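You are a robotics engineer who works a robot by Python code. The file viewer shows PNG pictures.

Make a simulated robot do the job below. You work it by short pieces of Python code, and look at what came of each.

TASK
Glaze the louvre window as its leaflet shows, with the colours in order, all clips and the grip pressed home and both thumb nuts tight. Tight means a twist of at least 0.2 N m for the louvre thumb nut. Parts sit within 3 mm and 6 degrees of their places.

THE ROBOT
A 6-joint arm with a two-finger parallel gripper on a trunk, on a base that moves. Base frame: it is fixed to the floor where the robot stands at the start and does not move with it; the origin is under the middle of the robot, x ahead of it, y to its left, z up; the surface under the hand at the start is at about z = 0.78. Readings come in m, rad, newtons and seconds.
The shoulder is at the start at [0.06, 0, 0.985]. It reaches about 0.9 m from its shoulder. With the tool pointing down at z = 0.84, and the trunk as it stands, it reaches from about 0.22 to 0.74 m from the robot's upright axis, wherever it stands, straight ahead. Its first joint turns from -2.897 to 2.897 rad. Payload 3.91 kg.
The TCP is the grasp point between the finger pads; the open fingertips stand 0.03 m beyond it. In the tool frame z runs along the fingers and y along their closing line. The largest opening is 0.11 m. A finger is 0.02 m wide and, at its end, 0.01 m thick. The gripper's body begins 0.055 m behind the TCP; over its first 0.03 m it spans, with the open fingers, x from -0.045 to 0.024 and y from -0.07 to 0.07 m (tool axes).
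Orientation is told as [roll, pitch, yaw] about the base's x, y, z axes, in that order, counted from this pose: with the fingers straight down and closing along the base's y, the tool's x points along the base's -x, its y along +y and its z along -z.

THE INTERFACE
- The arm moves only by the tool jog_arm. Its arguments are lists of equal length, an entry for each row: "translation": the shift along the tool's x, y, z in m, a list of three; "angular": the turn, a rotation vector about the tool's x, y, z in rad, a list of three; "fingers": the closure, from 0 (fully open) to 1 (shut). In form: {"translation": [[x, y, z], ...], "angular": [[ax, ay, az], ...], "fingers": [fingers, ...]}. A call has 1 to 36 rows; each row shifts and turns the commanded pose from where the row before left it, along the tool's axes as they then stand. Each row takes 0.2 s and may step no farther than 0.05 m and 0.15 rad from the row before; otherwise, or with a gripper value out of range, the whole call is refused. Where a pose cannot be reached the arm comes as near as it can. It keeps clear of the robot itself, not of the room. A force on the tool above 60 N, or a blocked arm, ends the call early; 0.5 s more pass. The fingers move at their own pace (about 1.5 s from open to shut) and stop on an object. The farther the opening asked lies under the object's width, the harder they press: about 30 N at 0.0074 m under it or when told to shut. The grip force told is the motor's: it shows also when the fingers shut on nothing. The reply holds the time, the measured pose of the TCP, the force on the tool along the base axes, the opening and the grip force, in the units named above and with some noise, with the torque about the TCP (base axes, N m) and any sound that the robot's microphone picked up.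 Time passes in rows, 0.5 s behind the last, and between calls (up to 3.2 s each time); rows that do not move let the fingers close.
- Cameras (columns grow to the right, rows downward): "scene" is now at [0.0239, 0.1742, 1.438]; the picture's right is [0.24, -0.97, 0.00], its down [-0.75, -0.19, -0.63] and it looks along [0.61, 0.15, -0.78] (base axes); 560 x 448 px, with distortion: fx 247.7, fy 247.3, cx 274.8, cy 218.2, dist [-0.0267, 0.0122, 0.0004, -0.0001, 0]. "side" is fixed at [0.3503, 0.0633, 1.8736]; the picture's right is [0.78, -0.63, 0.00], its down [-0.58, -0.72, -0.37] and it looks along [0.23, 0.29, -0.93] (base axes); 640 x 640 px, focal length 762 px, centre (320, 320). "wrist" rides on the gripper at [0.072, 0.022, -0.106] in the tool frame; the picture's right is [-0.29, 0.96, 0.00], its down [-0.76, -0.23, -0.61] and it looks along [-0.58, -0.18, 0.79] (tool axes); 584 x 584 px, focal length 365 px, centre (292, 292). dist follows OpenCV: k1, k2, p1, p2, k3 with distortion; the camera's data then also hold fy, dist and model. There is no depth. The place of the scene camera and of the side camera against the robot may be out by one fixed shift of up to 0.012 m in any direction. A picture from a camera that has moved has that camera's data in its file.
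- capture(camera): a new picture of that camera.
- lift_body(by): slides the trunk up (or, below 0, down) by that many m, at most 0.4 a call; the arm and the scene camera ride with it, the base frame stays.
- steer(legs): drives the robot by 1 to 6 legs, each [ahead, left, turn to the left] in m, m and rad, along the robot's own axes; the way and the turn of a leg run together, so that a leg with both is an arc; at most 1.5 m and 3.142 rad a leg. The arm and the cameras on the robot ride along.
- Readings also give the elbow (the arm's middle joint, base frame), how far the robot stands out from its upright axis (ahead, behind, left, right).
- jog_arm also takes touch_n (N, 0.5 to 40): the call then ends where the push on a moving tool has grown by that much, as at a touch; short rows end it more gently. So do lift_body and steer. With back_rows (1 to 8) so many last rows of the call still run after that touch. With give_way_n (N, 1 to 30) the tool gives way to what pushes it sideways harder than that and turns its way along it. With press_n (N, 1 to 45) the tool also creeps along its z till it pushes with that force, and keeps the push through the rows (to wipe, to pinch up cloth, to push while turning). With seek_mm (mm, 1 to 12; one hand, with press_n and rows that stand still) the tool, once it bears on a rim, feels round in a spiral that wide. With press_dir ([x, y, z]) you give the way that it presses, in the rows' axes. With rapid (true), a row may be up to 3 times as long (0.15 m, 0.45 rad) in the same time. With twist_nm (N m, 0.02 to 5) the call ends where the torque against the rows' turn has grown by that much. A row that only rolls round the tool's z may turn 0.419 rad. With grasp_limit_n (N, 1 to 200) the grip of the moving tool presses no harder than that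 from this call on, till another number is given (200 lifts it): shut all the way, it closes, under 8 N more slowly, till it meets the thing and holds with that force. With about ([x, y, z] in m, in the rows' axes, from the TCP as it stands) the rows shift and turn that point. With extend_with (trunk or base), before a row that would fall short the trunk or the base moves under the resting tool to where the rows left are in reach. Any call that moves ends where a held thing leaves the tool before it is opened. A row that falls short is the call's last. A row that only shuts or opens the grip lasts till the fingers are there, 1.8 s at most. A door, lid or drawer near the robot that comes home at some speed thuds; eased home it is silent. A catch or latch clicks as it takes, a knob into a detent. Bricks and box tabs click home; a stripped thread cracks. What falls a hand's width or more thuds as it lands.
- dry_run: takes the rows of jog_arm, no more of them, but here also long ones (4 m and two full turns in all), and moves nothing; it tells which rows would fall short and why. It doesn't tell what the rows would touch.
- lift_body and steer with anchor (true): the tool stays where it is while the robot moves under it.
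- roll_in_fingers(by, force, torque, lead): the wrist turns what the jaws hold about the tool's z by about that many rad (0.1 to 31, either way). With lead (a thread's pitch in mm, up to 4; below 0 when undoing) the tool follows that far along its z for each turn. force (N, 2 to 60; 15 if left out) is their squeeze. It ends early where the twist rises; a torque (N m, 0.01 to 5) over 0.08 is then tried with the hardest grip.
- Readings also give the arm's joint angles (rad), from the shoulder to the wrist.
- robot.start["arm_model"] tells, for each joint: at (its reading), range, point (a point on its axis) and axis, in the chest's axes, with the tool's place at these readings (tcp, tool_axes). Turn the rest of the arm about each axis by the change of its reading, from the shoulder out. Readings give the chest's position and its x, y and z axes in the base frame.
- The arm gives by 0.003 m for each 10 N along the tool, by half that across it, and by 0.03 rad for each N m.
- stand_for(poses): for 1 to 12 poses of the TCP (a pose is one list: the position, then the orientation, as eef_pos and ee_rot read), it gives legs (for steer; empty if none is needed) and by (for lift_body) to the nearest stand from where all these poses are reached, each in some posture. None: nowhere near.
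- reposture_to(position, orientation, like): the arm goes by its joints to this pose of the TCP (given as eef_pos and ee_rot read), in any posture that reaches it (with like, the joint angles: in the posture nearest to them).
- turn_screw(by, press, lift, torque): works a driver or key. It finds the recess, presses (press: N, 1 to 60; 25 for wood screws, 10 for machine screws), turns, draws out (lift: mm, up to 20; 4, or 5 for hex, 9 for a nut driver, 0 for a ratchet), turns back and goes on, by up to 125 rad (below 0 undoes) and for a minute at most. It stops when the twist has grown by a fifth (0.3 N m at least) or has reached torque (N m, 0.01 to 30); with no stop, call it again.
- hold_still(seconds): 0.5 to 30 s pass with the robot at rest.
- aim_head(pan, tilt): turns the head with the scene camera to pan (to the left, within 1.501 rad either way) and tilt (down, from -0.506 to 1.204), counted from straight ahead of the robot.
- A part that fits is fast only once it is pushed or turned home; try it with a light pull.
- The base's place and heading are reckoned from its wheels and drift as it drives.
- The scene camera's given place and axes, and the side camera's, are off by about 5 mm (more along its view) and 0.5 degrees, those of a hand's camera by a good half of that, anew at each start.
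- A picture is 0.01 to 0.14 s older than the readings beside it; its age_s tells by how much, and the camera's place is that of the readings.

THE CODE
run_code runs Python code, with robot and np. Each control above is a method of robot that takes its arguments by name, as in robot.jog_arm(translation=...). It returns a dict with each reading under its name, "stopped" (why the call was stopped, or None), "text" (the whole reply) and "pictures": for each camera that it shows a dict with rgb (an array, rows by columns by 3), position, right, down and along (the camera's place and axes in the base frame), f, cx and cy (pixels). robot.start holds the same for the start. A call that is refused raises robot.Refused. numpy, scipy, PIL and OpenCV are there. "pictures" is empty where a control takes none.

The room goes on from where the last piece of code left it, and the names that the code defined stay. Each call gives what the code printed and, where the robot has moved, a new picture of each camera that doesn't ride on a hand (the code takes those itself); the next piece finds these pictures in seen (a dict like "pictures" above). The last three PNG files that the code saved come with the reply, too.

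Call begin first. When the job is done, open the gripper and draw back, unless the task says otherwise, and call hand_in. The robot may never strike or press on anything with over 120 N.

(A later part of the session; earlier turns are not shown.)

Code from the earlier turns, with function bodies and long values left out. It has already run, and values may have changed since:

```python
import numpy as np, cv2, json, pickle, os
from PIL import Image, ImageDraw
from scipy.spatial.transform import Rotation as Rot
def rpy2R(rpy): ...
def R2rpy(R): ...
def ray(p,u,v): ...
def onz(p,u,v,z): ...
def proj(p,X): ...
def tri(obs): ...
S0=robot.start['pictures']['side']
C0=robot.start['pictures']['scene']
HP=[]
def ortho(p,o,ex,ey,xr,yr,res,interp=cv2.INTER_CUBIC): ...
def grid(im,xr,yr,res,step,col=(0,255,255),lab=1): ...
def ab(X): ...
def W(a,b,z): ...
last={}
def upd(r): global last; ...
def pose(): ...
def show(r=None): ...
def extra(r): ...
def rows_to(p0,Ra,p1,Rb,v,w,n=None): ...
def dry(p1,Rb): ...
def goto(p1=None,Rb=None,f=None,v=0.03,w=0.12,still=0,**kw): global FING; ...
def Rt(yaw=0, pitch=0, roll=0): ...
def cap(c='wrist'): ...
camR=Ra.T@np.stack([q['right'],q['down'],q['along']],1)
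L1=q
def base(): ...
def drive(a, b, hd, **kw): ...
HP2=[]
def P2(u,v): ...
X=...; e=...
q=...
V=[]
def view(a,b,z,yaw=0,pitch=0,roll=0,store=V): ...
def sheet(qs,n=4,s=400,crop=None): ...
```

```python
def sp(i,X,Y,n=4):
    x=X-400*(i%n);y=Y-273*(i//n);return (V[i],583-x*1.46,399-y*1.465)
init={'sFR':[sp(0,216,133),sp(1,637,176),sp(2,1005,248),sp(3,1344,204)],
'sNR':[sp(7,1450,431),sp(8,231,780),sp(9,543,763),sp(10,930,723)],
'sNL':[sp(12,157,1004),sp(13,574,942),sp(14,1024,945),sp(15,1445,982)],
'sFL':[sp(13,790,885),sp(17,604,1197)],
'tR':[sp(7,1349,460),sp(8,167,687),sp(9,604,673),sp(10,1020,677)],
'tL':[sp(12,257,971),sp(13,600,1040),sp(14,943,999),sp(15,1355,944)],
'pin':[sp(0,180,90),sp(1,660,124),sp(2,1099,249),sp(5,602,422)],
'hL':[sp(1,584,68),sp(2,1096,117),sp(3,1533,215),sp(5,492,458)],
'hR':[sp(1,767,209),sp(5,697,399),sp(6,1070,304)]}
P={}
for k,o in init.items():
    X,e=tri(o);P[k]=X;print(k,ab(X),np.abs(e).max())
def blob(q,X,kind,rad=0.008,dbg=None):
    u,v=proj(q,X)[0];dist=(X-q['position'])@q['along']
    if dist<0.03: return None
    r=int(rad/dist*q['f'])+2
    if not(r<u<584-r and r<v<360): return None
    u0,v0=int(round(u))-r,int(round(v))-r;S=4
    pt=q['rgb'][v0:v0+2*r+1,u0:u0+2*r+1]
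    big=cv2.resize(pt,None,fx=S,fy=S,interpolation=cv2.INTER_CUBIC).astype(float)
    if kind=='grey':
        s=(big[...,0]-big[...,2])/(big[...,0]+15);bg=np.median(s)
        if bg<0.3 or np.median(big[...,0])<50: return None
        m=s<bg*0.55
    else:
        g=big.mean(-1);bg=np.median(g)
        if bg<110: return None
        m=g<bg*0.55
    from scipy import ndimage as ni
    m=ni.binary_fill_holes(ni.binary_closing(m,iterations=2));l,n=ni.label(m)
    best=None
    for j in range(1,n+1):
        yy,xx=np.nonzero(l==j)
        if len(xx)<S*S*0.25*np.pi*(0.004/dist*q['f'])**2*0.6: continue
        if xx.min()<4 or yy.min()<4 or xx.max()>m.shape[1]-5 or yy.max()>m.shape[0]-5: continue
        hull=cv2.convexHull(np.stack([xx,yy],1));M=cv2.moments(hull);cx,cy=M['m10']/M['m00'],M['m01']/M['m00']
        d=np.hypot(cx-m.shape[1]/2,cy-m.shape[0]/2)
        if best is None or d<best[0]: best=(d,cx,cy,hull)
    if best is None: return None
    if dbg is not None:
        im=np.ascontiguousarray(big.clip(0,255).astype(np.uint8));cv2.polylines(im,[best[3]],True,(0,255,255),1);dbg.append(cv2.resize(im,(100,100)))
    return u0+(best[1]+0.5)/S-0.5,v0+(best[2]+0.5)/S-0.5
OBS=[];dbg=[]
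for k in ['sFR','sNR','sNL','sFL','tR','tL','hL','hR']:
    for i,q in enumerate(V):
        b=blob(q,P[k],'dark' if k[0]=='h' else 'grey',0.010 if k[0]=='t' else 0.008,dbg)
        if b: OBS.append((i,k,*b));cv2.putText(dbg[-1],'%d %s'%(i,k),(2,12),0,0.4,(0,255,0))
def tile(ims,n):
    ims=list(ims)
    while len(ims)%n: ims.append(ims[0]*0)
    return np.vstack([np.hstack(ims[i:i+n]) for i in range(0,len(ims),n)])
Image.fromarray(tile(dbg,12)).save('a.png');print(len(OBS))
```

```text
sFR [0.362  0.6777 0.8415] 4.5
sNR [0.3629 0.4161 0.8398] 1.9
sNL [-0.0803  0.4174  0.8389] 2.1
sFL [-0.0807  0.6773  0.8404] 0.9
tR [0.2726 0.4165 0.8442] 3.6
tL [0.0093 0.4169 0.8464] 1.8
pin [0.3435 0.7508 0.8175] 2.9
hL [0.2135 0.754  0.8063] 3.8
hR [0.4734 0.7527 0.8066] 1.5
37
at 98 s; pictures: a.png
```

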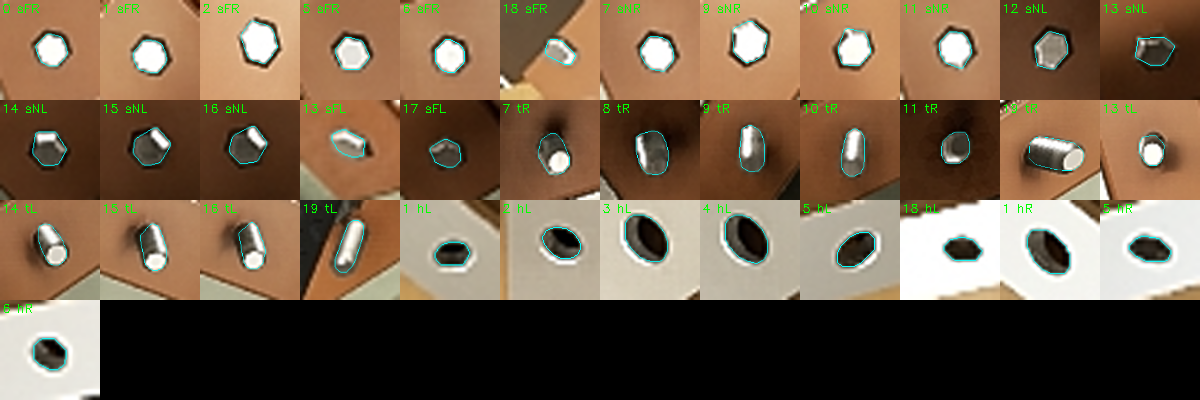

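```python
from scipy.optimize import least_squares
def camM(q): return np.stack([q['right'],q['down'],q['along']],1)
def mk(q,pos,M):
    d=dict(q);d['position']=pos;d['right'],d['down'],d['along']=M[:,0],M[:,1],M[:,2];return d
def orth(M):
    u,s,vt=np.linalg.svd(M);return u@vt
CT=np.mean([q['tcp'][1].T@(q['position']-q['tcp'][0]) for q in V],0)
CR=orth(np.mean([q['tcp'][1].T@camM(q) for q in V],0))
print(CT,CR)
def toolpose(q,mode):
    if mode=='tcp': return q['tcp']
    Rr=orth(camM(q))@CR.T;return q['position']-Rr@CT,Rr
def corr(q,x,mode='cam'):
    p_,R_=toolpose(q,mode)
    d=mk(q,p_+R_@(CT+x[:3]),R_@Rot.from_rotvec(x[3:6]).as_matrix()@CR)
    if len(x)>6: d['f']=q['f']*(1+x[6])
    return d
keys=['sFR','sNR','sNL','sFL','tR','tL','hL','hR']
def res(x,mode,nx):
    Q={i:corr(V[i],x[:nx],mode) for i in set(o[0] for o in OBS)}
    return np.concatenate([proj(Q[i],x[nx+3*keys.index(k):nx+3+3*keys.index(k)])[0]-[u,v] for i,k,u,v in OBS])
for mode in ('cam','tcp'):
  for nx in (6,7):
    x0=np.concatenate([np.zeros(nx)]+[P[k] for k in keys])
    s=least_squares(res,x0,args=(mode,nx),loss='soft_l1',f_scale=0.7,x_scale=0.001)
    sd=np.sqrt(np.diag(np.linalg.inv(s.jac.T@s.jac)))*np.std(s.fun)
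    print(mode,nx,'rms',np.sqrt(np.mean(s.fun**2)),'x',s.x[:nx]*1000,'sd',sd[:nx]*1000)
    if mode=='cam' and nx==6: sol=s
for j,k in enumerate(keys): print(k,ab(sol.x[6+3*j:9+3*j]))
print([(i,k,tuple(e.round(1))) for (i,k,_,_),e in zip(OBS,sol.fun.reshape(-1,2)) if np.abs(e).max()>0.8])
```

```text
[ 0.0724  0.0221 -0.1064] [[-0.2902 -0.7599 -0.5817]
 [ 0.957  -0.2304 -0.1764]
 [-0.     -0.6079  0.794 ]]
cam 6 rms 0.8765534503650976 x [ 0.138  -0.3643 -0.0173  1.8     0.0218 -1.505 ] sd [1.1633 1.2911 1.4868 4.7301 4.9338 2.9946]
cam 7 rms 0.9032689375659217 x [ 1.4895  0.0297 -2.626   1.3516  0.6134 -0.7261 11.9101] sd [ 1.9823  1.4736  3.3871  5.0487  4.8335  3.0728 14.1857]
tcp 6 rms 0.6059424543047037 x [ 0.1982 -0.4743  0.5553  1.5941  1.2486 -2.0783] sd [0.728  0.8941 0.8783 3.2822 3.1558 1.8114]
tcp 7 rms 0.6021734034559335 x [ 1.5441  0.0323 -1.6481  1.7785  1.2651 -1.0155 10.7248] sd [1.2507 0.9304 1.8909 3.0911 3.1396 1.9742 8.0394]
sFR [0.3627 0.6783 0.8416]
sNR [0.363  0.4167 0.839 ]
sNL [-0.0809  0.4176  0.8386]
sFL [-0.0806  0.6787  0.8397]
tR [0.2726 0.4165 0.8455]
tL [0.0092 0.4174 0.8461]
hL [0.2125 0.7558 0.8041]
hR [0.4739 0.7535 0.8067]
[(0, 'sFR', (np.float64(0.3), np.float64(1.0))), (1, 'sFR', (np.float64(-0.4), np.float64(-2.0))), (2, 'sFR', (np.float64(-2.5), np.float64(0.4))), (18, 'sFR', (np.float64(-2.1), np.float64(-0.8))), (9, 'sNR', (np.float64(0.2), np.float64(1.7))), (11, 'sNR', (np.float64(-0.4), np.float64(0.9))), (12, 'sNL', (np.float64(2.3), np.float64(-0.5))), (16, 'sNL', (np.float64(1.2), np.float64(0.6))), (7, 'tR', (np.float64(0.0), np.float64(-1.1))), (8, 'tR', (np.float64(0.9), np.float64(0.3))), (9, 'tR', (np.float64(0.5), np.float64(1.4))), (11, 'tR', (np.float64(-1.0), np.float64(0.9))), (19, 'tR', (np.float64(0.0), np.float64(-0.8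))), (14, 'tL', (np.float64(-0.3), np.float64(0.9))), (2, 'hL', (np.float64(-3.6), np.float64(0.6))), (18, 'hL', (np.float64(0.2), np.float64(-0.8)))]
at 98 s; pictures: none, as the robot has not moved
```

```python
def toolpose(q,mode):
    wp,wr=mode
    p1,R1=q['tcp'];R2=orth(camM(q))@CR.T
    R_=orth((1-wr)*R1+wr*R2);p2=q['position']-R2@CT
    return (1-wp)*p1+wp*p2,R_
for mode in [(0,0),(0.3,0),(0.5,0),(1,0),(0,0.5),(0,1),(0.3,0.3),(0.5,0.5),(0.3,1)]:
    nx=6;x0=np.concatenate([np.zeros(nx)]+[P[k] for k in keys])
    s=least_squares(res,x0,args=(mode,nx),loss='soft_l1',f_scale=0.7,x_scale=0.001)
    print(mode,'rms %.3f med %.3f'%(np.sqrt(np.mean(s.fun**2)),np.median(abs(s.fun))),'x',(s.x[:nx]*1000).round(2))
# compare with forward kinematics
am=robot.start['arm_model']
def fk(j):
    p_=np.array(am['tcp']);R_=np.array(am['tool_axes']).T
    for i in range(6,-1,-1):
        ax=np.array(am['axis'][i])
        if not ax.any(): continue
        Q=Rot.from_rotvec(ax/np.linalg.norm(ax)*(j[i]-am['at'][i])).as_matrix();o=np.array(am['point'][i])
        p_=o+Q@(p_-o);R_=Q@R_
    return p_,R_
h=base()[2];Rb=Rot.from_euler('z',h).as_matrix()
for q in V:
    pf,Rf=fk(q['joints']);pf=Rb@pf+q['chest'];Rf=Rb@Rf
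    a_=toolpose(q,(0,0));b_=toolpose(q,(1,1))
    print((ab(a_[0]-pf)*1000).round(1),(ab(b_[0]-pf)*1000).round(1),(ab(Rot.from_matrix(a_[1]@Rf.T).as_rotvec())*1000).round(1),(ab(Rot.from_matrix(b_[1]@Rf.T).as_rotvec())*1000).round(1))
```

```text
(0, 0) rms 0.606 med 0.386 x [ 0.2  -0.47  0.56  1.59  1.25 -2.08]
(0.3, 0) rms 0.518 med 0.293 x [ 0.17 -0.36  0.18  2.02  1.03 -1.63]
(0.5, 0) rms 0.568 med 0.305 x [ 0.06 -0.47  0.05  1.7   1.22 -2.05]
(1, 0) rms 0.929 med 0.447 x [-0.15 -0.36 -0.05  1.85  1.32 -1.85]
(0, 0.5) rms 0.613 med 0.400 x [ 0.43 -0.64  0.76  1.1   0.36 -2.56]
(0, 1) rms 0.651 med 0.408 x [ 0.63 -0.86  0.92  0.36 -0.31 -3.13]
(0.3, 0.3) rms 0.507 med 0.334 x [ 0.32 -0.38  0.29  1.96  0.43 -1.68]
(0.5, 0.5) rms 0.543 med 0.327 x [ 0.32 -0.46  0.17  1.74  0.17 -1.86]
(0.3, 1) rms 0.534 med 0.360 x [ 0.65 -0.5   0.54  1.59 -0.86 -2.01]
[ 1.7 -0.8 -1.2] [ 1.3 -1.6 -0.6] [-2.1 -2.9 -5.2] [-3.2 -1.4 -4. ]
[0.3 1.  0.2] [-0.8  0.5  0.4] [ 1.1 -0.7 -2.9] [ 2.8 -1.  -4.8]
[ 0.7 -0.2 -0.3] [ 1.  -2.4 -2.2] [-3.5 -0.6 -4.5] [-1.9 -1.2 -4.5]
[ 0.9 -0.3 -0.5] [-0.3  0.1 -0.5] [-1.2 -0.9 -4. ] [-1.2 -1.5 -4. ]
[ 1.7  0.1 -0.4] [ 0.4  0.5 -0.4] [ 0.8 -1.  -3.9] [ 0.5 -1.7 -3.7]
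[ 0.7 -1.3 -0.6] [ 0.6 -0.5 -1.3] [-2.  -1.3 -3.1] [-2.5 -1.2 -1.5]
[ 0.7 -0.3 -0.4] [ 0.4 -0.2 -0.4] [-0.6 -2.2 -3.6] [-1.9 -1.7 -4.2]
[-0.1 -0.5 -0.4] [-0.1 -0.7 -0.3] [-1.5 -0.5 -2.7] [-2.3  0.  -3.6]
[-0.5  0.2  0.4] [-0.1 -0.4  0.3] [-0.7 -1.1 -2.9] [-1.3 -0.9 -3.7]
[-0.1 -0.8 -0.4] [-0.4  0.2 -0.2] [-0.2  0.5 -2.8] [ 1.4 -1.9 -2.6]
[-0.2 -0.3 -0.7] [-0.6 -1.2 -0.4] [-1.1 -0.5 -4.7] [-3.6  0.1 -3.3]
[-0.2  0.2 -1.2] [-1.4 -1.3  0.4] [-0.7 -0.8 -2.5] [ 0.9 -0.2 -2.6]
[0.3 0.8 0.3] [ 1.1  0.7 -1. ] [-1.1 -0.4 -2.9] [ 0.5 -1.5 -3.2]
[-0.4  1.  -0.5] [ 0.2  0.9 -0.6] [-2.4 -1.5 -5.5] [-0.3 -1.4 -3.7]
[0.2 0.8 0.3] [-0.2  1.6  0.5] [ 2.3 -1.2 -2. ] [-0.  -0.5 -3. ]
[0.3 0.3 0.7] [-0.8  0.4  0.6] [-0.7 -2.2 -4.6] [-0.6 -2.6 -3.8]
[-0.4  0.1 -1.9] [-1.   1.  -0.1] [-1.9 -3.3 -1.9] [ 1.5 -2.4 -2.6]
[ 2.1 -0.5  0.2] [0.1 0.5 0.8] [ 0.6 -1.3 -3. ] [ 0.1 -1.5 -2.5]
[ 1.7  1.4 -0.9] [ 1.9  2.5 -0.8] [-1.  -1.3 -5. ] [-0.5 -2.  -5.8]
[-0.4  1.9 -1.5] [ 0.1  0.8 -2.2] [-0.4 -4.  -3.3] [-1.3 -1.2 -4.1]
at 98 s; pictures: none, as the robot has not moved
```

```python
MODE=(0.3,0.3);XC=np.array([0.3,-0.4,0.3,1.9,0.4,-1.7])*1e-3
def C(q): return corr(q,XC,MODE)
def crop(q,X,rpx=50,S=5,lines=None,gamma=1.0,flip=False,pts=None):
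    u,v=proj(q,X)[0];u0,v0=int(round(u))-rpx,int(round(v))-rpx
    M=np.array([[S,0,-u0*S+(S-1)/2],[0,S,-v0*S+(S-1)/2]],float)
    im=cv2.warpAffine(q['rgb'],M,(2*rpx*S,2*rpx*S),flags=cv2.INTER_CUBIC)
    if gamma!=1: im=(255*(im/255.)**gamma).astype(np.uint8)
    for L in lines or []:
        uv=proj(q,np.array(L))*S+M[:,2]
        cv2.polylines(im,[(uv*16).astype(np.int32)],False,(0,255,255),1,cv2.LINE_AA,4)
    for X_ in pts if pts is not None else []:
        uv=proj(q,X_)[0]*S+M[:,2];cv2.drawMarker(im,(int(round(uv[0])),int(round(uv[1]))),(255,0,255),cv2.MARKER_CROSS,9,1)
    if flip: im=np.ascontiguousarray(im[::-1,::-1])
    else: cv2.putText(im,'%d,%d x%d'%(u0,v0,S),(3,14),0,0.45,(0,255,0))
    return im
X=W(0.32,0.447,0.865)
Image.fromarray(tile([crop(C(V[i]),X,50,5,gamma=0.7) for i in (7,8,9,10,11)]+[crop(C(V[2]),W(0.32,0.65,0.865),50,5,gamma=0.7)],3)).save('a.png')
```

```text
at 98 s; pictures: a.png
```

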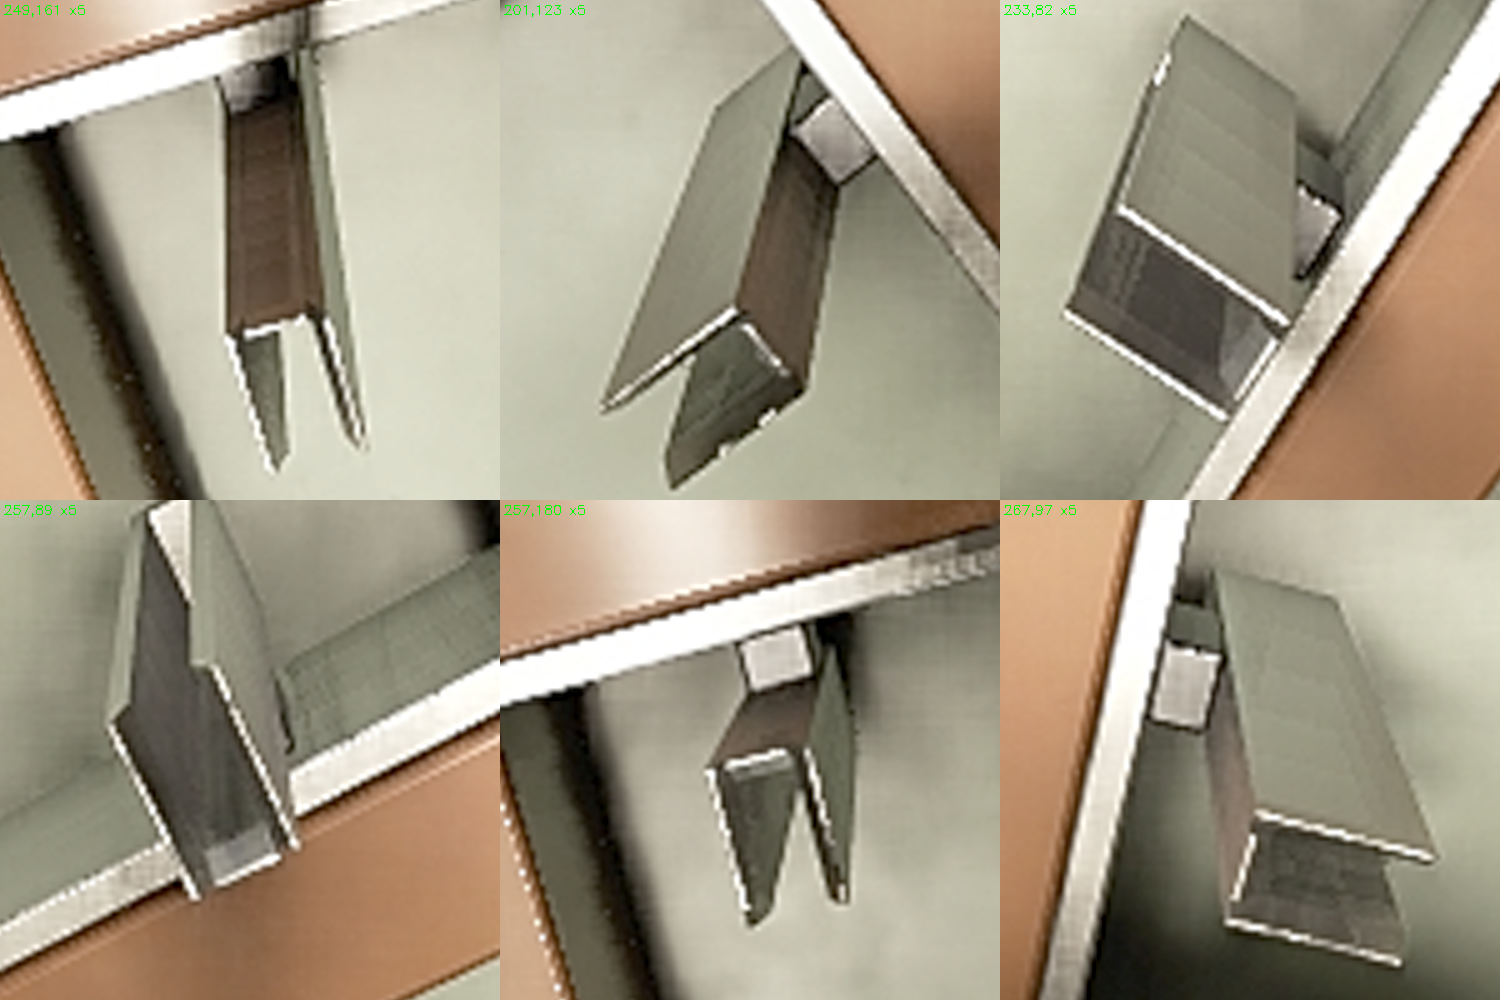

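```python
def cp(q,u0,v0,S,X,Y,size=500): return (q,u0+((X%size)-(S-1)/2)/S,v0+((Y%size)-(S-1)/2)/S)
org={7:(249,161),8:(201,123),9:(233,82),10:(257,89),11:(257,180)}
pts={'back+':{7:(230,337),8:(735,310),9:(1290,322),10:(297,848),11:(710,768)},
'tip+':{7:(275,470),8:(603,410),9:(1118,207),10:(210,667),11:(752,925)},
'back-':{7:(315,315),8:(805,390),9:(1228,417),10:(195,898),11:(808,748)},
'tip-':{7:(362,447),8:(672,488),9:(1063,313),10:(110,730),11:(845,903)},
'bot tip+':{8:(718,107),9:(1187,17)}}
for k,o in pts.items():
    X,e=tri([cp(C(V[i]),*org[i],5,*xy) for i,xy in o.items()]);print(k,ab(X),np.abs(e).max())
s=least_squares(lambda x:res(np.concatenate([XC,x]),MODE,6),np.concatenate([P[k] for k in keys]),loss='soft_l1',f_scale=0.7,x_scale=0.001)
for j,k in enumerate(keys): P[k]=s.x[3*j:3*j+3];print(k,ab(P[k]))
```

```text
back+ [0.3222 0.444  0.8915] 1.1
tip+ [0.3221 0.4619 0.8909] 0.7
back- [0.3119 0.4442 0.8918] 1.5
tip- [0.3118 0.4616 0.8917] 0.7
bot tip+ [0.3227 0.4613 0.7847] 0.3
sFR [0.3631 0.6788 0.8399]
sNR [0.3634 0.4169 0.838 ]
sNL [-0.0806  0.4174  0.8384]
sFL [-0.0795  0.6779  0.8392]
tR [0.2729 0.4169 0.8447]
tL [0.0093 0.4176 0.8462]
hL [0.2126 0.7559 0.803 ]
hR [0.4751 0.754  0.8052]
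at 98 s; pictures: none, as the robot has not moved
```

```python
FR=dict(a=0.1414,b=0.5478,yaw=-0.0008,z=0.8915)
def Fw(x,y,z,F=None):
    F=F or FR;c,s_=np.cos(F['yaw']),np.sin(F['yaw'])
    return W(F['a']+c*x-s_*y,F['b']+s_*x+c*y,z+F['z']-0.8915)
PITCH=0.088;HB=0.104;HT=0.086;HW=0.0052
def holderU(k,side,z=0.8915):
    x=(k-2)*PITCH
    return [Fw(x-HW,side*HT,z),Fw(x-HW,side*HB,z),Fw(x+HW,side*HB,z),Fw(x+HW,side*HT,z)]
def vis(q,X,m=25):
    u,v=proj(q,X)[0];return (X-q['position'])@q['along']>0.05 and m<u<584-m and m<v<330-0.2*u
o=[]
for side in (-1,1):
    for k in range(5):
        X=Fw((k-2)*PITCH,side*0.095,0.8915)
        c=sorted([(np.linalg.norm(X-q['position']),i) for i,q in enumerate(V) if vis(C(q),X)])[:3]
        for d,i in c:
            im=crop(C(V[i]),X,33,4,[holderU(k,side)],0.7);cv2.putText(im,'%s%d v%d'%('NxF'[side+1],k,i),(3,30),0,0.5,(255,255,0));o.append(im)
Image.fromarray(tile(o,6)).save('a.png')
```

```text
at 98 s; pictures: a.png
```

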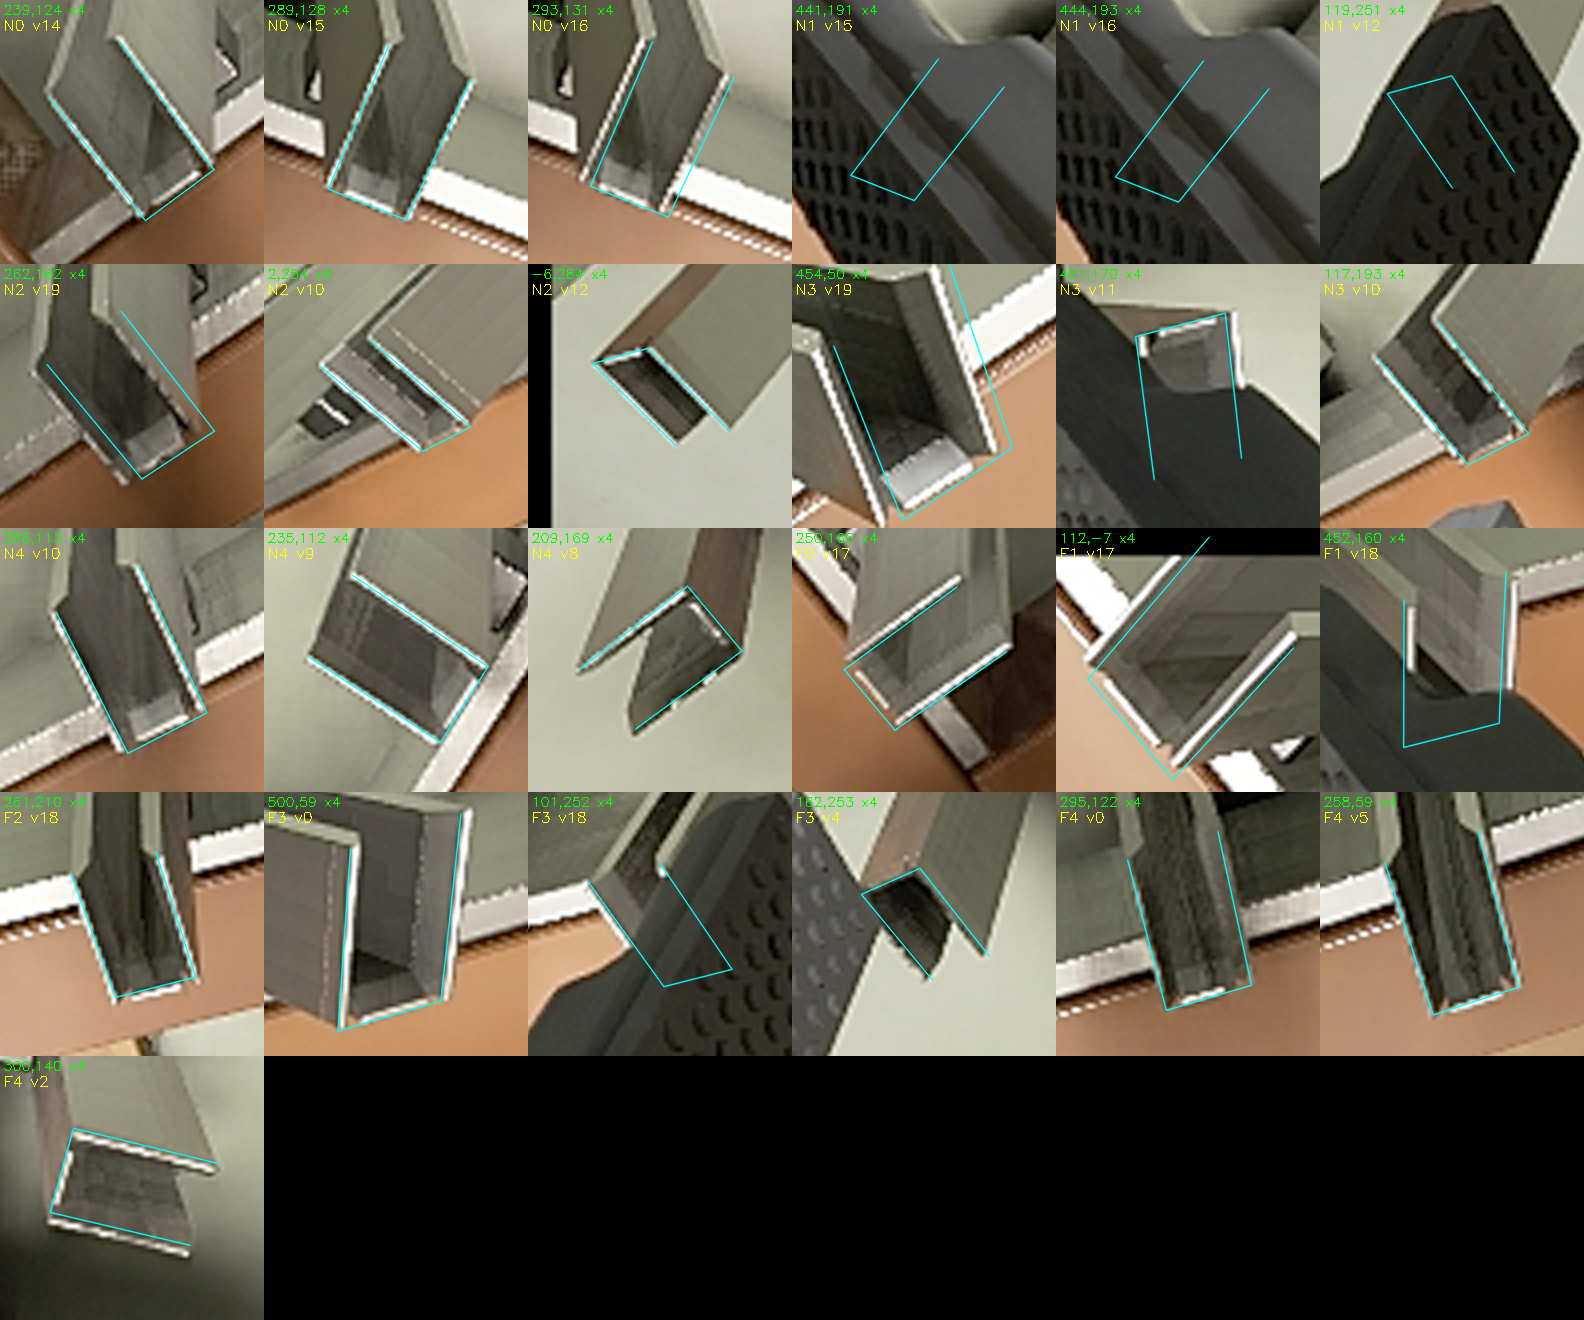

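```python
def cur_yaw():
    R_=pose()[1];y=ab(R_[:,1]);return np.degrees(np.arctan2(-y[1],-y[0]))
def go(a,b,z,yaw=0,pitch=0,roll=0,**kw):
    y0=cur_yaw();tg=W(a,b,z)
    if abs(yaw-y0)>150:
        p0=pose()[0];goto((p0+tg)/2,Rt((yaw+y0)/2,pitch,roll),**{k:v for k,v in kw.items() if k in('f','v','w')})
    r=goto(tg,Rt(yaw,pitch,roll),**kw)
    if r['stopped'] or 'short' in r['text']: show()
    return r
def view(a,b,z,yaw=0,pitch=0,roll=0,store=V):
    r=go(a,b,z,yaw,pitch,roll,still=1)
    q=cap();q['joints']=r['joint angles'];q['chest']=r['chest position'];store.append(q)
    return q
print(cur_yaw())
go(0.2,0.55,1.0,0,0)
V2=[]
for v in [(0.25,0.72,0.97,0,30),(0.28,0.82,0.99,0,30),(0.38,0.84,0.99,20,35),(0.45,0.80,0.97,45,30),(0.30,0.76,1.06,0,35),(0.46,0.74,0.93,0,20)]:
    view(*v,store=V2);show()
Image.fromarray(sheet(V2,3,584)).save('a.png')
```

```text
160.00971785582925
t106 abz [0.2472 0.7196 0.9684] rpy [ -0.1 -30.1  90.4] F [-0.3  0.1  0.2] M [ 0.01 -0.04  0.02] w 0.1101 0.0 stop None joints allow a turn about the tool's z of: [2.793, -2.967]
t108 abz [0.2803 0.8212 0.9911] rpy [ -0.1 -29.9  90.4] F [-0.2 -0.2  1.3] M [-0.03 -0.02  0.  ] w 0.1101 0.1 stop None joints allow a turn about the tool's z of: [2.967, -2.967]
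t109 abz [0.3827 0.838  0.9882] rpy [  0.3 -35.2 109.6] F [ 0.4 -0.4  0.1] M [0.01 0.   0.02] w 0.1101 0.1 stop None joints allow a turn about the tool's z of: [3.665, -2.269]
t111 abz [0.4507 0.8005 0.9705] rpy [  0.3 -30.1 134.8] F [-0.3 -0.1  0.5] M [-0.02 -0.04  0.02] w 0.1101 0.1 stop None joints allow a turn about the tool's z of: [4.189, -1.745]
t113 abz [0.2977 0.76   1.0592] rpy [ -0.5 -35.   90.4] F [ 0.  -0.4  0.1] M [ 0.02  0.02 -0.04] w 0.1101 0.1 stop None joints allow a turn about the tool's z of: [2.967, -2.967]
t114 abz [0.4609 0.7402 0.9292] rpy [  0.3 -20.1  89.9] F [ 0.3  0.6 -0.6] M [ 0.   -0.04  0.01] w 0.1101 0.1 stop None joints allow a turn about the tool's z of: [3.316, -2.618]
at 114 s; pictures: scene, side, a.png
```

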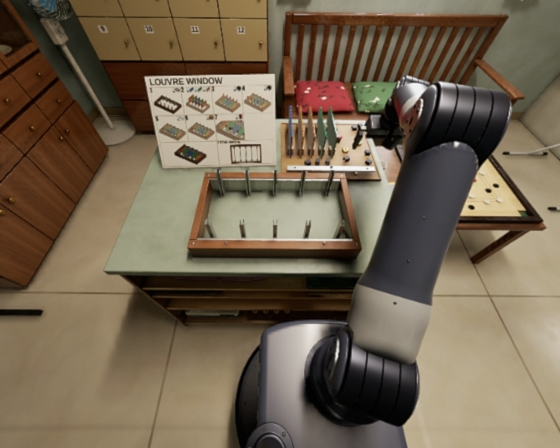

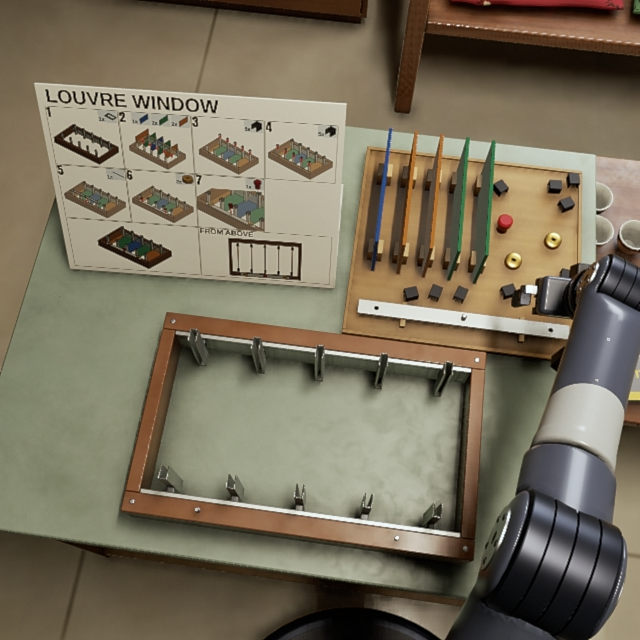

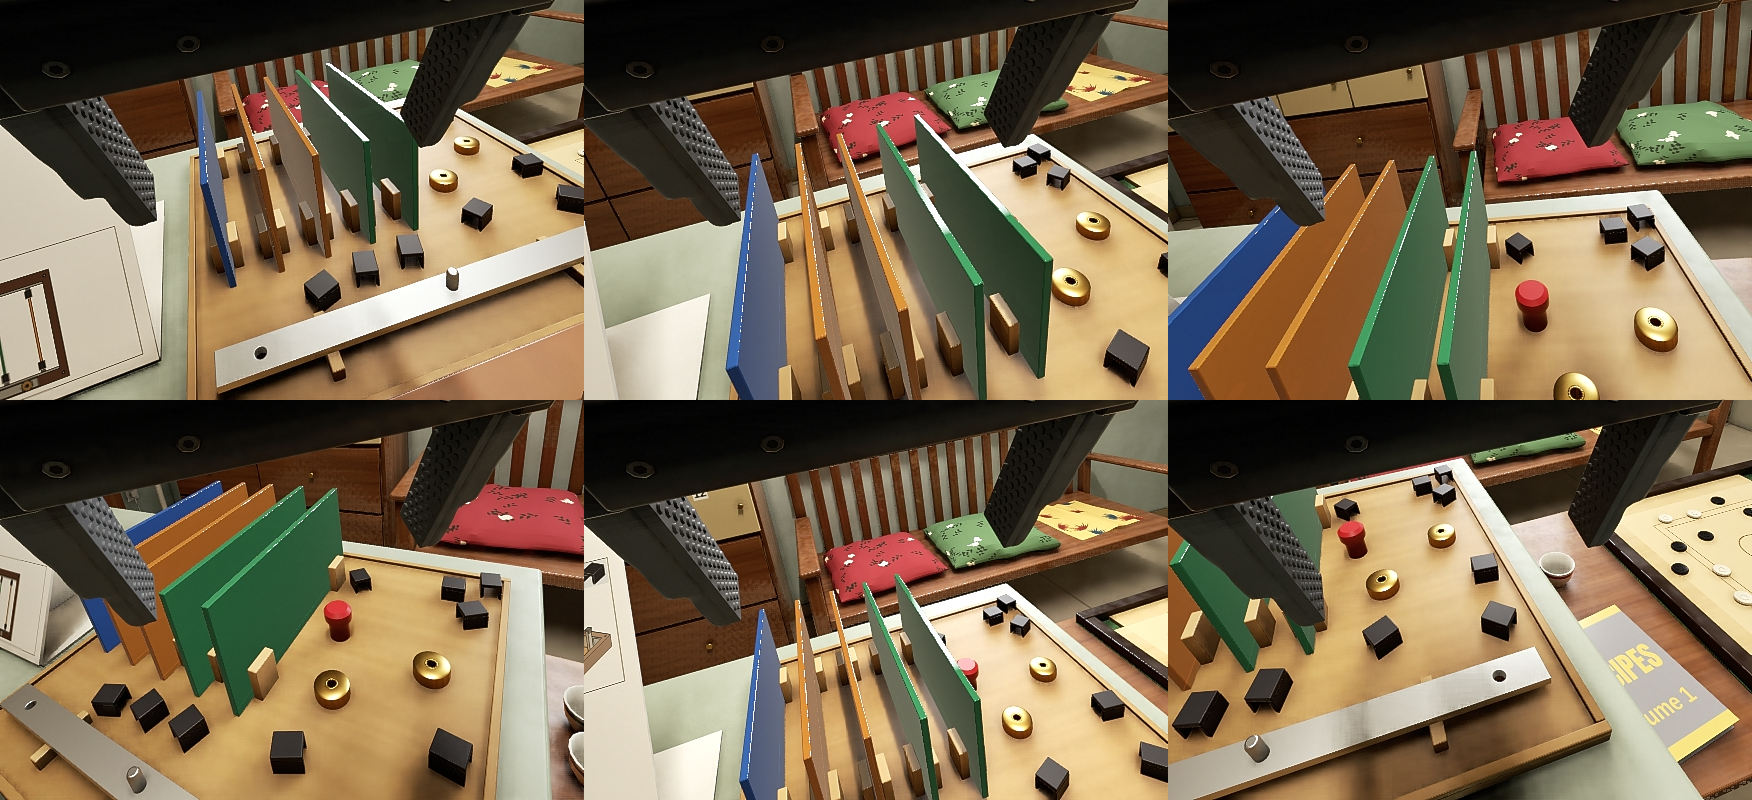

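```python
def s2(X,Y,VV=V2,n=3):
    i=int(X//584)+n*int(Y//400);return (C(VV[i]),583-X%584,399-Y%400)
init={'B near':[(204,180),(733,367),(748,776)],'B far':[(199,92),(756,155),(762,611),(219,482)],
'O1 near':[(261,168),(821,335),(1196,368),(810,757)],'O1 far':[(235,85),(799,146),(1356,164),(245,483),(799,602)],
'O2 near':[(316,154),(903,308),(1272,368),(870,738)],'O2 far':[(267,78),(1394,161),(273,485),(835,592)],
'G1 near':[(367,141),(977,284),(1354,367),(163,595),(924,718)],'G1 far':[(299,71),(880,125),(1432,157),(302,487),(867,584)],
'G2 near':[(1048,261),(1443,362),(206,607),(977,700)],'G2 far':[(329,65),(918,116),(1474,152),(336,489),(898,576)],
'G2 bot':[(415,229),(1042,376),(238,714)],'B bot':[(233,286)],
'leafBR':[(161,361),(42,666)],'grip':[(1531,293),(338,610),(1351,530)],'nut1':[(442,178),(1071,281),(332,686),(1016,718),(1382,579)],'nut2':[(465,144),(1093,222),(1656,322),(431,664),(1043,666),(1441,533)]}
for k,o in init.items():
    if len(o)<2: continue
    X,e=tri([s2(*xy) for xy in o]);P[k]=X;print(k,ab(X),np.abs(e).max())
# leaflet's right edge from the side camera's rays, and wrist views
print('leaf TR',ab(tri([(S0,347,103),(HP2[0],335/1.5,69/1.5),(C0,219,100)])[0]))
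print('leaf TR wrist',ab(tri([(C(L1),583-963/2,583-551/2),(C0,219,100)])[0]))
q=C(V2[4]);print(ab(onz(q,*s2(627,680)[1:],0.80)),[ray(q,*s2(*xy)[1:]) for xy in [(616,558)]])
```

```text
B near [0.2017 0.8235 0.8889] 2.5
B far [0.2005 1.0221 0.8856] 1.3
O1 near [0.2406 0.8254 0.8858] 2.5
O1 far [0.2422 1.0229 0.8849] 1.9
O2 near [0.2809 0.8243 0.8862] 3.0
O2 far [0.2832 1.0216 0.8853] 1.1
G1 near [0.3202 0.8245 0.8858] 2.2
G1 far [0.322  1.0197 0.8863] 1.4
G2 near [0.3599 0.8249 0.8859] 1.3
G2 far [0.3616 1.0212 0.8854] 1.8
G2 bot [0.3602 0.8248 0.788 ] 0.7
leafBR [0.1453 0.7875 0.7826] 1.0
grip [0.3977 0.928  0.8129] 0.4
nut1 [0.4173 0.8688 0.7964] 2.4
nut2 [0.4782 0.9139 0.7955] 1.8
leaf TR [0.1372 0.9338 1.0541]
leaf TR wrist [0.1487 0.9626 1.0336]
[0.0051 1.0878 0.8   ] [(array([0.654 , 0.239 , 1.1041]), array([ 0.3262,  0.9057, -0.2708]))]
at 114 s; pictures: none, as the robot has not moved
```

```python
V3=[]
view(0.20,0.70,1.02,0,35,store=V3)
view(0.12,0.70,0.98,-25,35,store=V3)
view(0.28,0.76,1.0,35,40,store=V3)
for th in (28,32,35,38):
    print(th,[dry(W(a,0.912,z),Rt(0,th))[:70] for a,z in ((0.241,0.885),(0.361,0.885),(0.361,0.96))])
Image.fromarray(sheet(V3,3,584)).save('a.png')
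go(0.14,0.50,1.15,0,85,f=0.85,still=4)
upd(robot.aim_head(pan=0,tilt=0.7))
s1=cap('side');s2_=cap('scene');show()
X=pose()[0]-pose()[1][:,2]*0.07
def box(p_,R_,x0,x1,y0,y1,z0,z1):
    f=lambda x,y,z:p_+R_@np.array([x,y,z])
    L=[[f(x0,y0,z),f(x1,y0,z),f(x1,y1,z),f(x0,y1,z),f(x0,y0,z)] for z in (z0,z1)]
    return L+[[f(x,y,z0),f(x,y,z1)] for x in (x0,x1) for y in (y0,y1)]
Image.fromarray(np.hstack([crop(s1,X,125,3,box(*pose(),-0.045,0.024,-0.07,0.07,-0.085,-0.055),0.7,pts=[pose()[0]]),crop(s2_,X,75,5,box(*pose(),-0.045,0.024,-0.07,0.07,-0.085,-0.055),0.7,pts=[pose()[0]])])).save('b.png')
```

```text
28 ['would fall short: row 5 (row 5: joint 3 at its end (1 is at the should', 'would fall short: row 5 (row 5: joint 3 at its end (1 is at the should', 'would fall short: row 5 (row 5: joint 3 at its end (1 is at the should']
32 ['every row is in reach', 'every row is in reach', 'would fall short: row 5 (row 5: joint 3 at its end (1 is at the should']
35 ['every row is in reach', 'every row is in reach', 'would fall short: row 5 (row 5: joint 3 at its end (1 is at the should']
38 ['every row is in reach', 'every row is in reach', 'every row is in reach']
t125 abz [0.194  0.5964 1.0952] rpy [ -8.2 -68.2 110.7] F [-0.3  0.1 -0.3] M [ 0.01 -0.03  0.02] w 0.0164 0.0 stop None out of reach, approached as far as the arm can: row 8 (row 8: joint 4 at its end (1 is at the shoulder); short by 0.014 m and 0.035 rad) | joints allow a turn about the tool's z of: [5.934, -0.175]
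t126 abz [0.1929 0.5951 1.0943] rpy [ -8.2 -68.2 110.7] F [ 0.6  0.2 -0.9] M [ 0.01 -0.04  0.02] w 0.0164 0.2 stop None
at 126 s; pictures: scene, side, a.png, b.png
```

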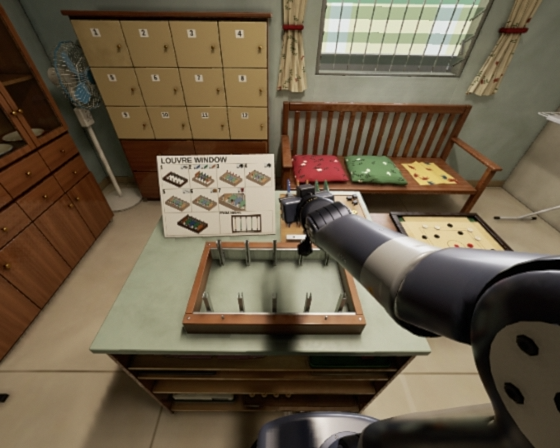

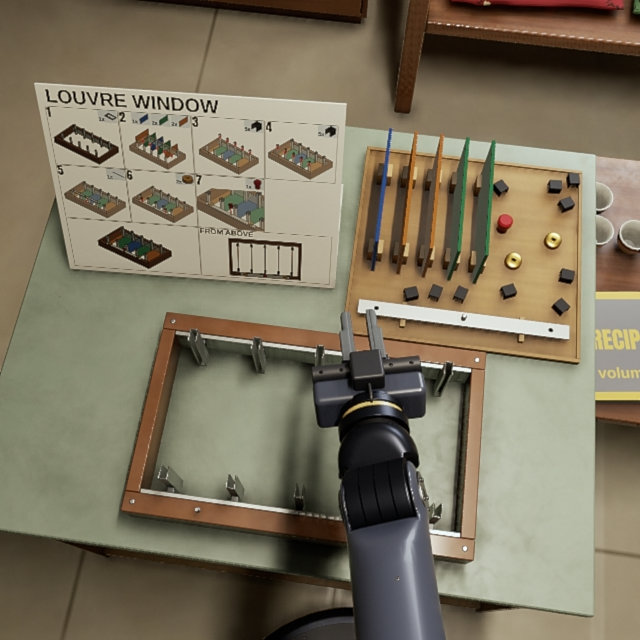

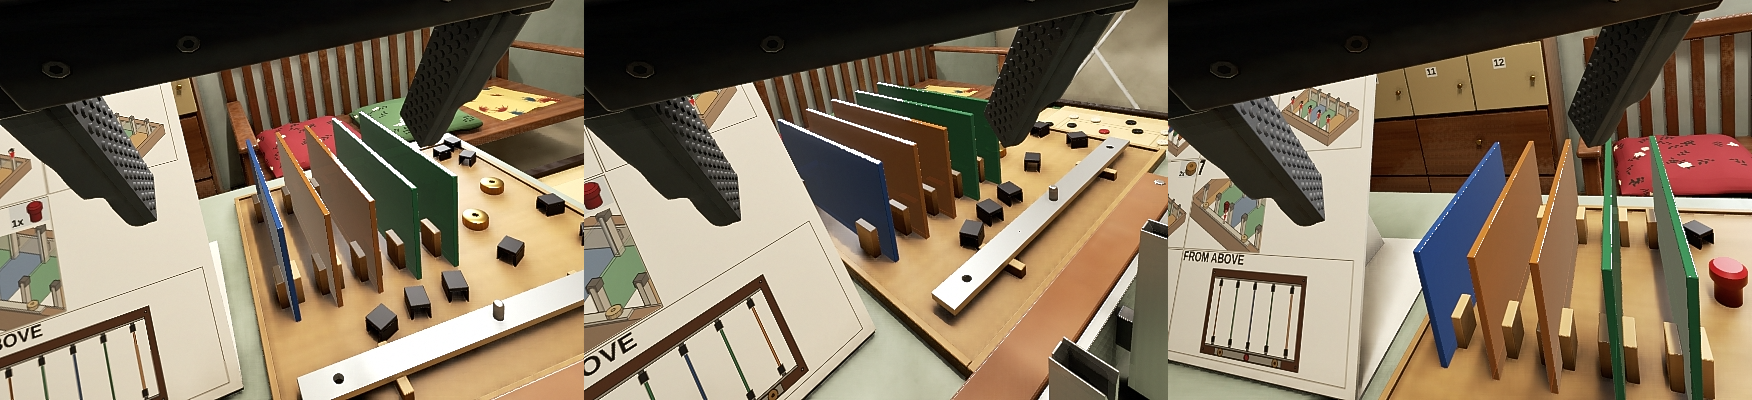

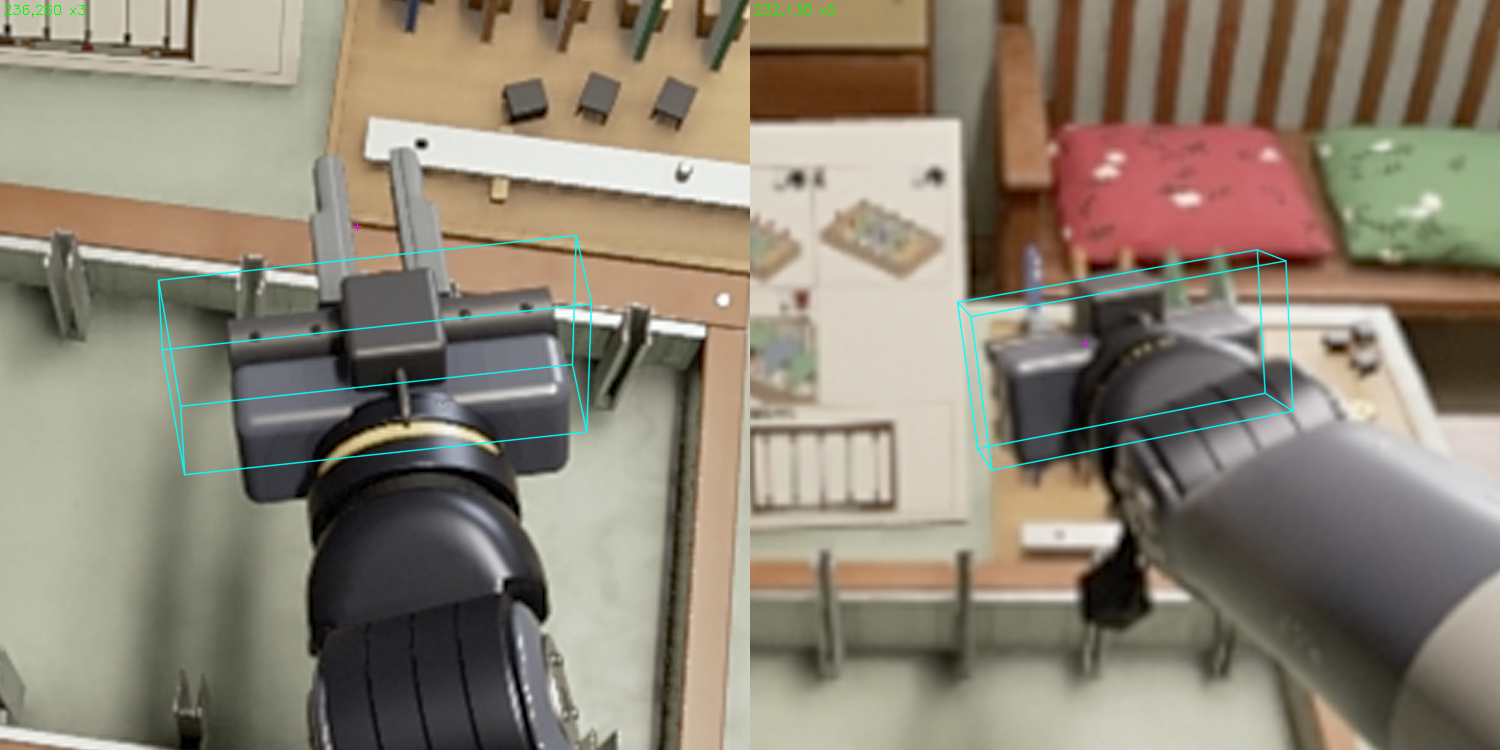

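```python
print(last['joint angles'])
print(dry(W(0.25,0.72,1.03),Rt(20,38)))
def line3(obs):
    Ns=[];ds=[]
    for a_,b_ in obs:
        o,d1=ray(*a_);_,d2=ray(*b_);n=np.cross(d1,d2);n/=np.linalg.norm(n);Ns.append(n);ds.append(n@o)
    Ns=np.array(Ns);ds=np.array(ds)
    for z in (0.79,0.9,0.95,1.0,1.05):
        xy=np.linalg.lstsq(Ns[:,:2],ds-Ns[:,2]*z,rcond=None)[0];X=np.r_[xy,z];print(ab(X),(Ns@X-ds).round(4))
line3([(s2(168,88,V3),s2(243,390,V3)),(s2(768,85,V3),s2(874,340,V3)),(s2(1378,78,V3),s2(1365,398,V3))])
```

```text
[-0.176, 0.12, 0.0, 1.923, 2.84, 0.101, -2.909]
would fall short: row 1, 2, 3 (row 1: the arm can't take that pose from this posture; short by 0.025 m and 0.087 rad; another posture of the arm reaches the last pose; with extend_with the robot looks for a place from which the rows are in reach)
[0.1435 0.8014 0.79  ] [-0.0006  0.0003  0.0003]
[0.1437 0.8528 0.9   ] [-0.0039  0.0023  0.0022]
[0.1438 0.8762 0.95  ] [-0.0054  0.0032  0.003 ]
[0.1439 0.8995 1.    ] [-0.007   0.0041  0.0039]
[0.144  0.9229 1.05  ] [-0.0085  0.0049  0.0047]
at 126 s; pictures: scene, side
```

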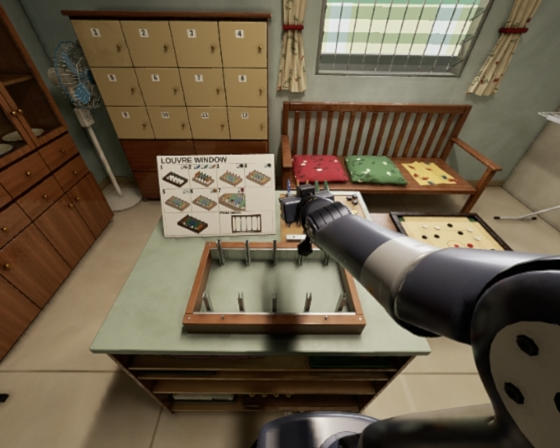

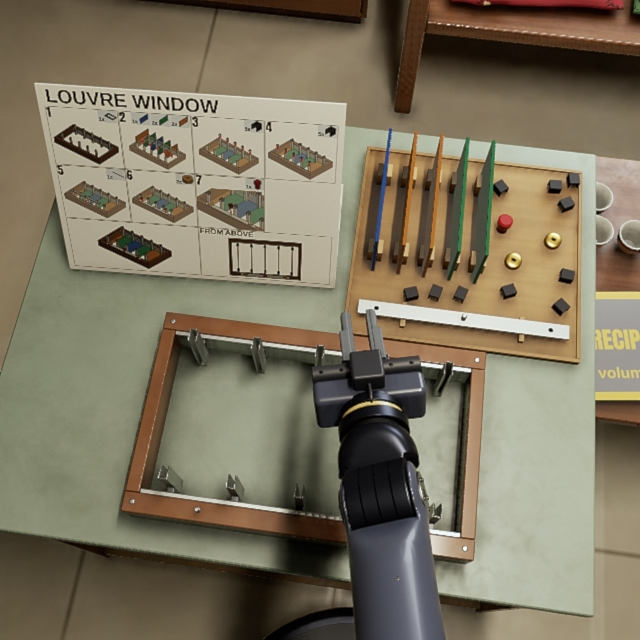

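```python
r=upd(robot.reposture_to(position=W(0.25,0.52,1.12).tolist(),orientation=R2rpy(Rt(0,10)).tolist(),like=[-0.05,0.3,0,1.3,0,1.3,0.05]));show();print(last['joint angles'])
print(ab(tri([s2(203,267,V3),s2(1355,262,V3),s2(812,253,V3),s2(114,227,V2)])[0]),tri([s2(203,267,V3),s2(1355,262,V3),s2(812,253,V3),s2(114,227,V2)])[1])
Image.fromarray(np.hstack([cv2.resize(q['rgb'][:400,300:][::-1,::-1],None,fx=2,fy=2,interpolation=cv2.INTER_CUBIC) for q in V3])).save('a.png')
```

```text
t130 abz [0.2498 0.5188 1.1207] rpy [-0.1 -9.8 90. ] F [-0.2 -1.5  0.3] M [ 0.03 -0.01  0.02] w 0.0164 0.1 stop None 
[-0.098, 0.18, 0.0, 1.379, -0.017, 1.412, 0.096]
[0.1295 0.8357 0.8561] [array([ 2.8, -9.3]), array([-1.4, -5.6]), array([ 6.6, 21.6]), array([ 0.1, -8.6])]
at 130 s; pictures: scene, side, a.png
```

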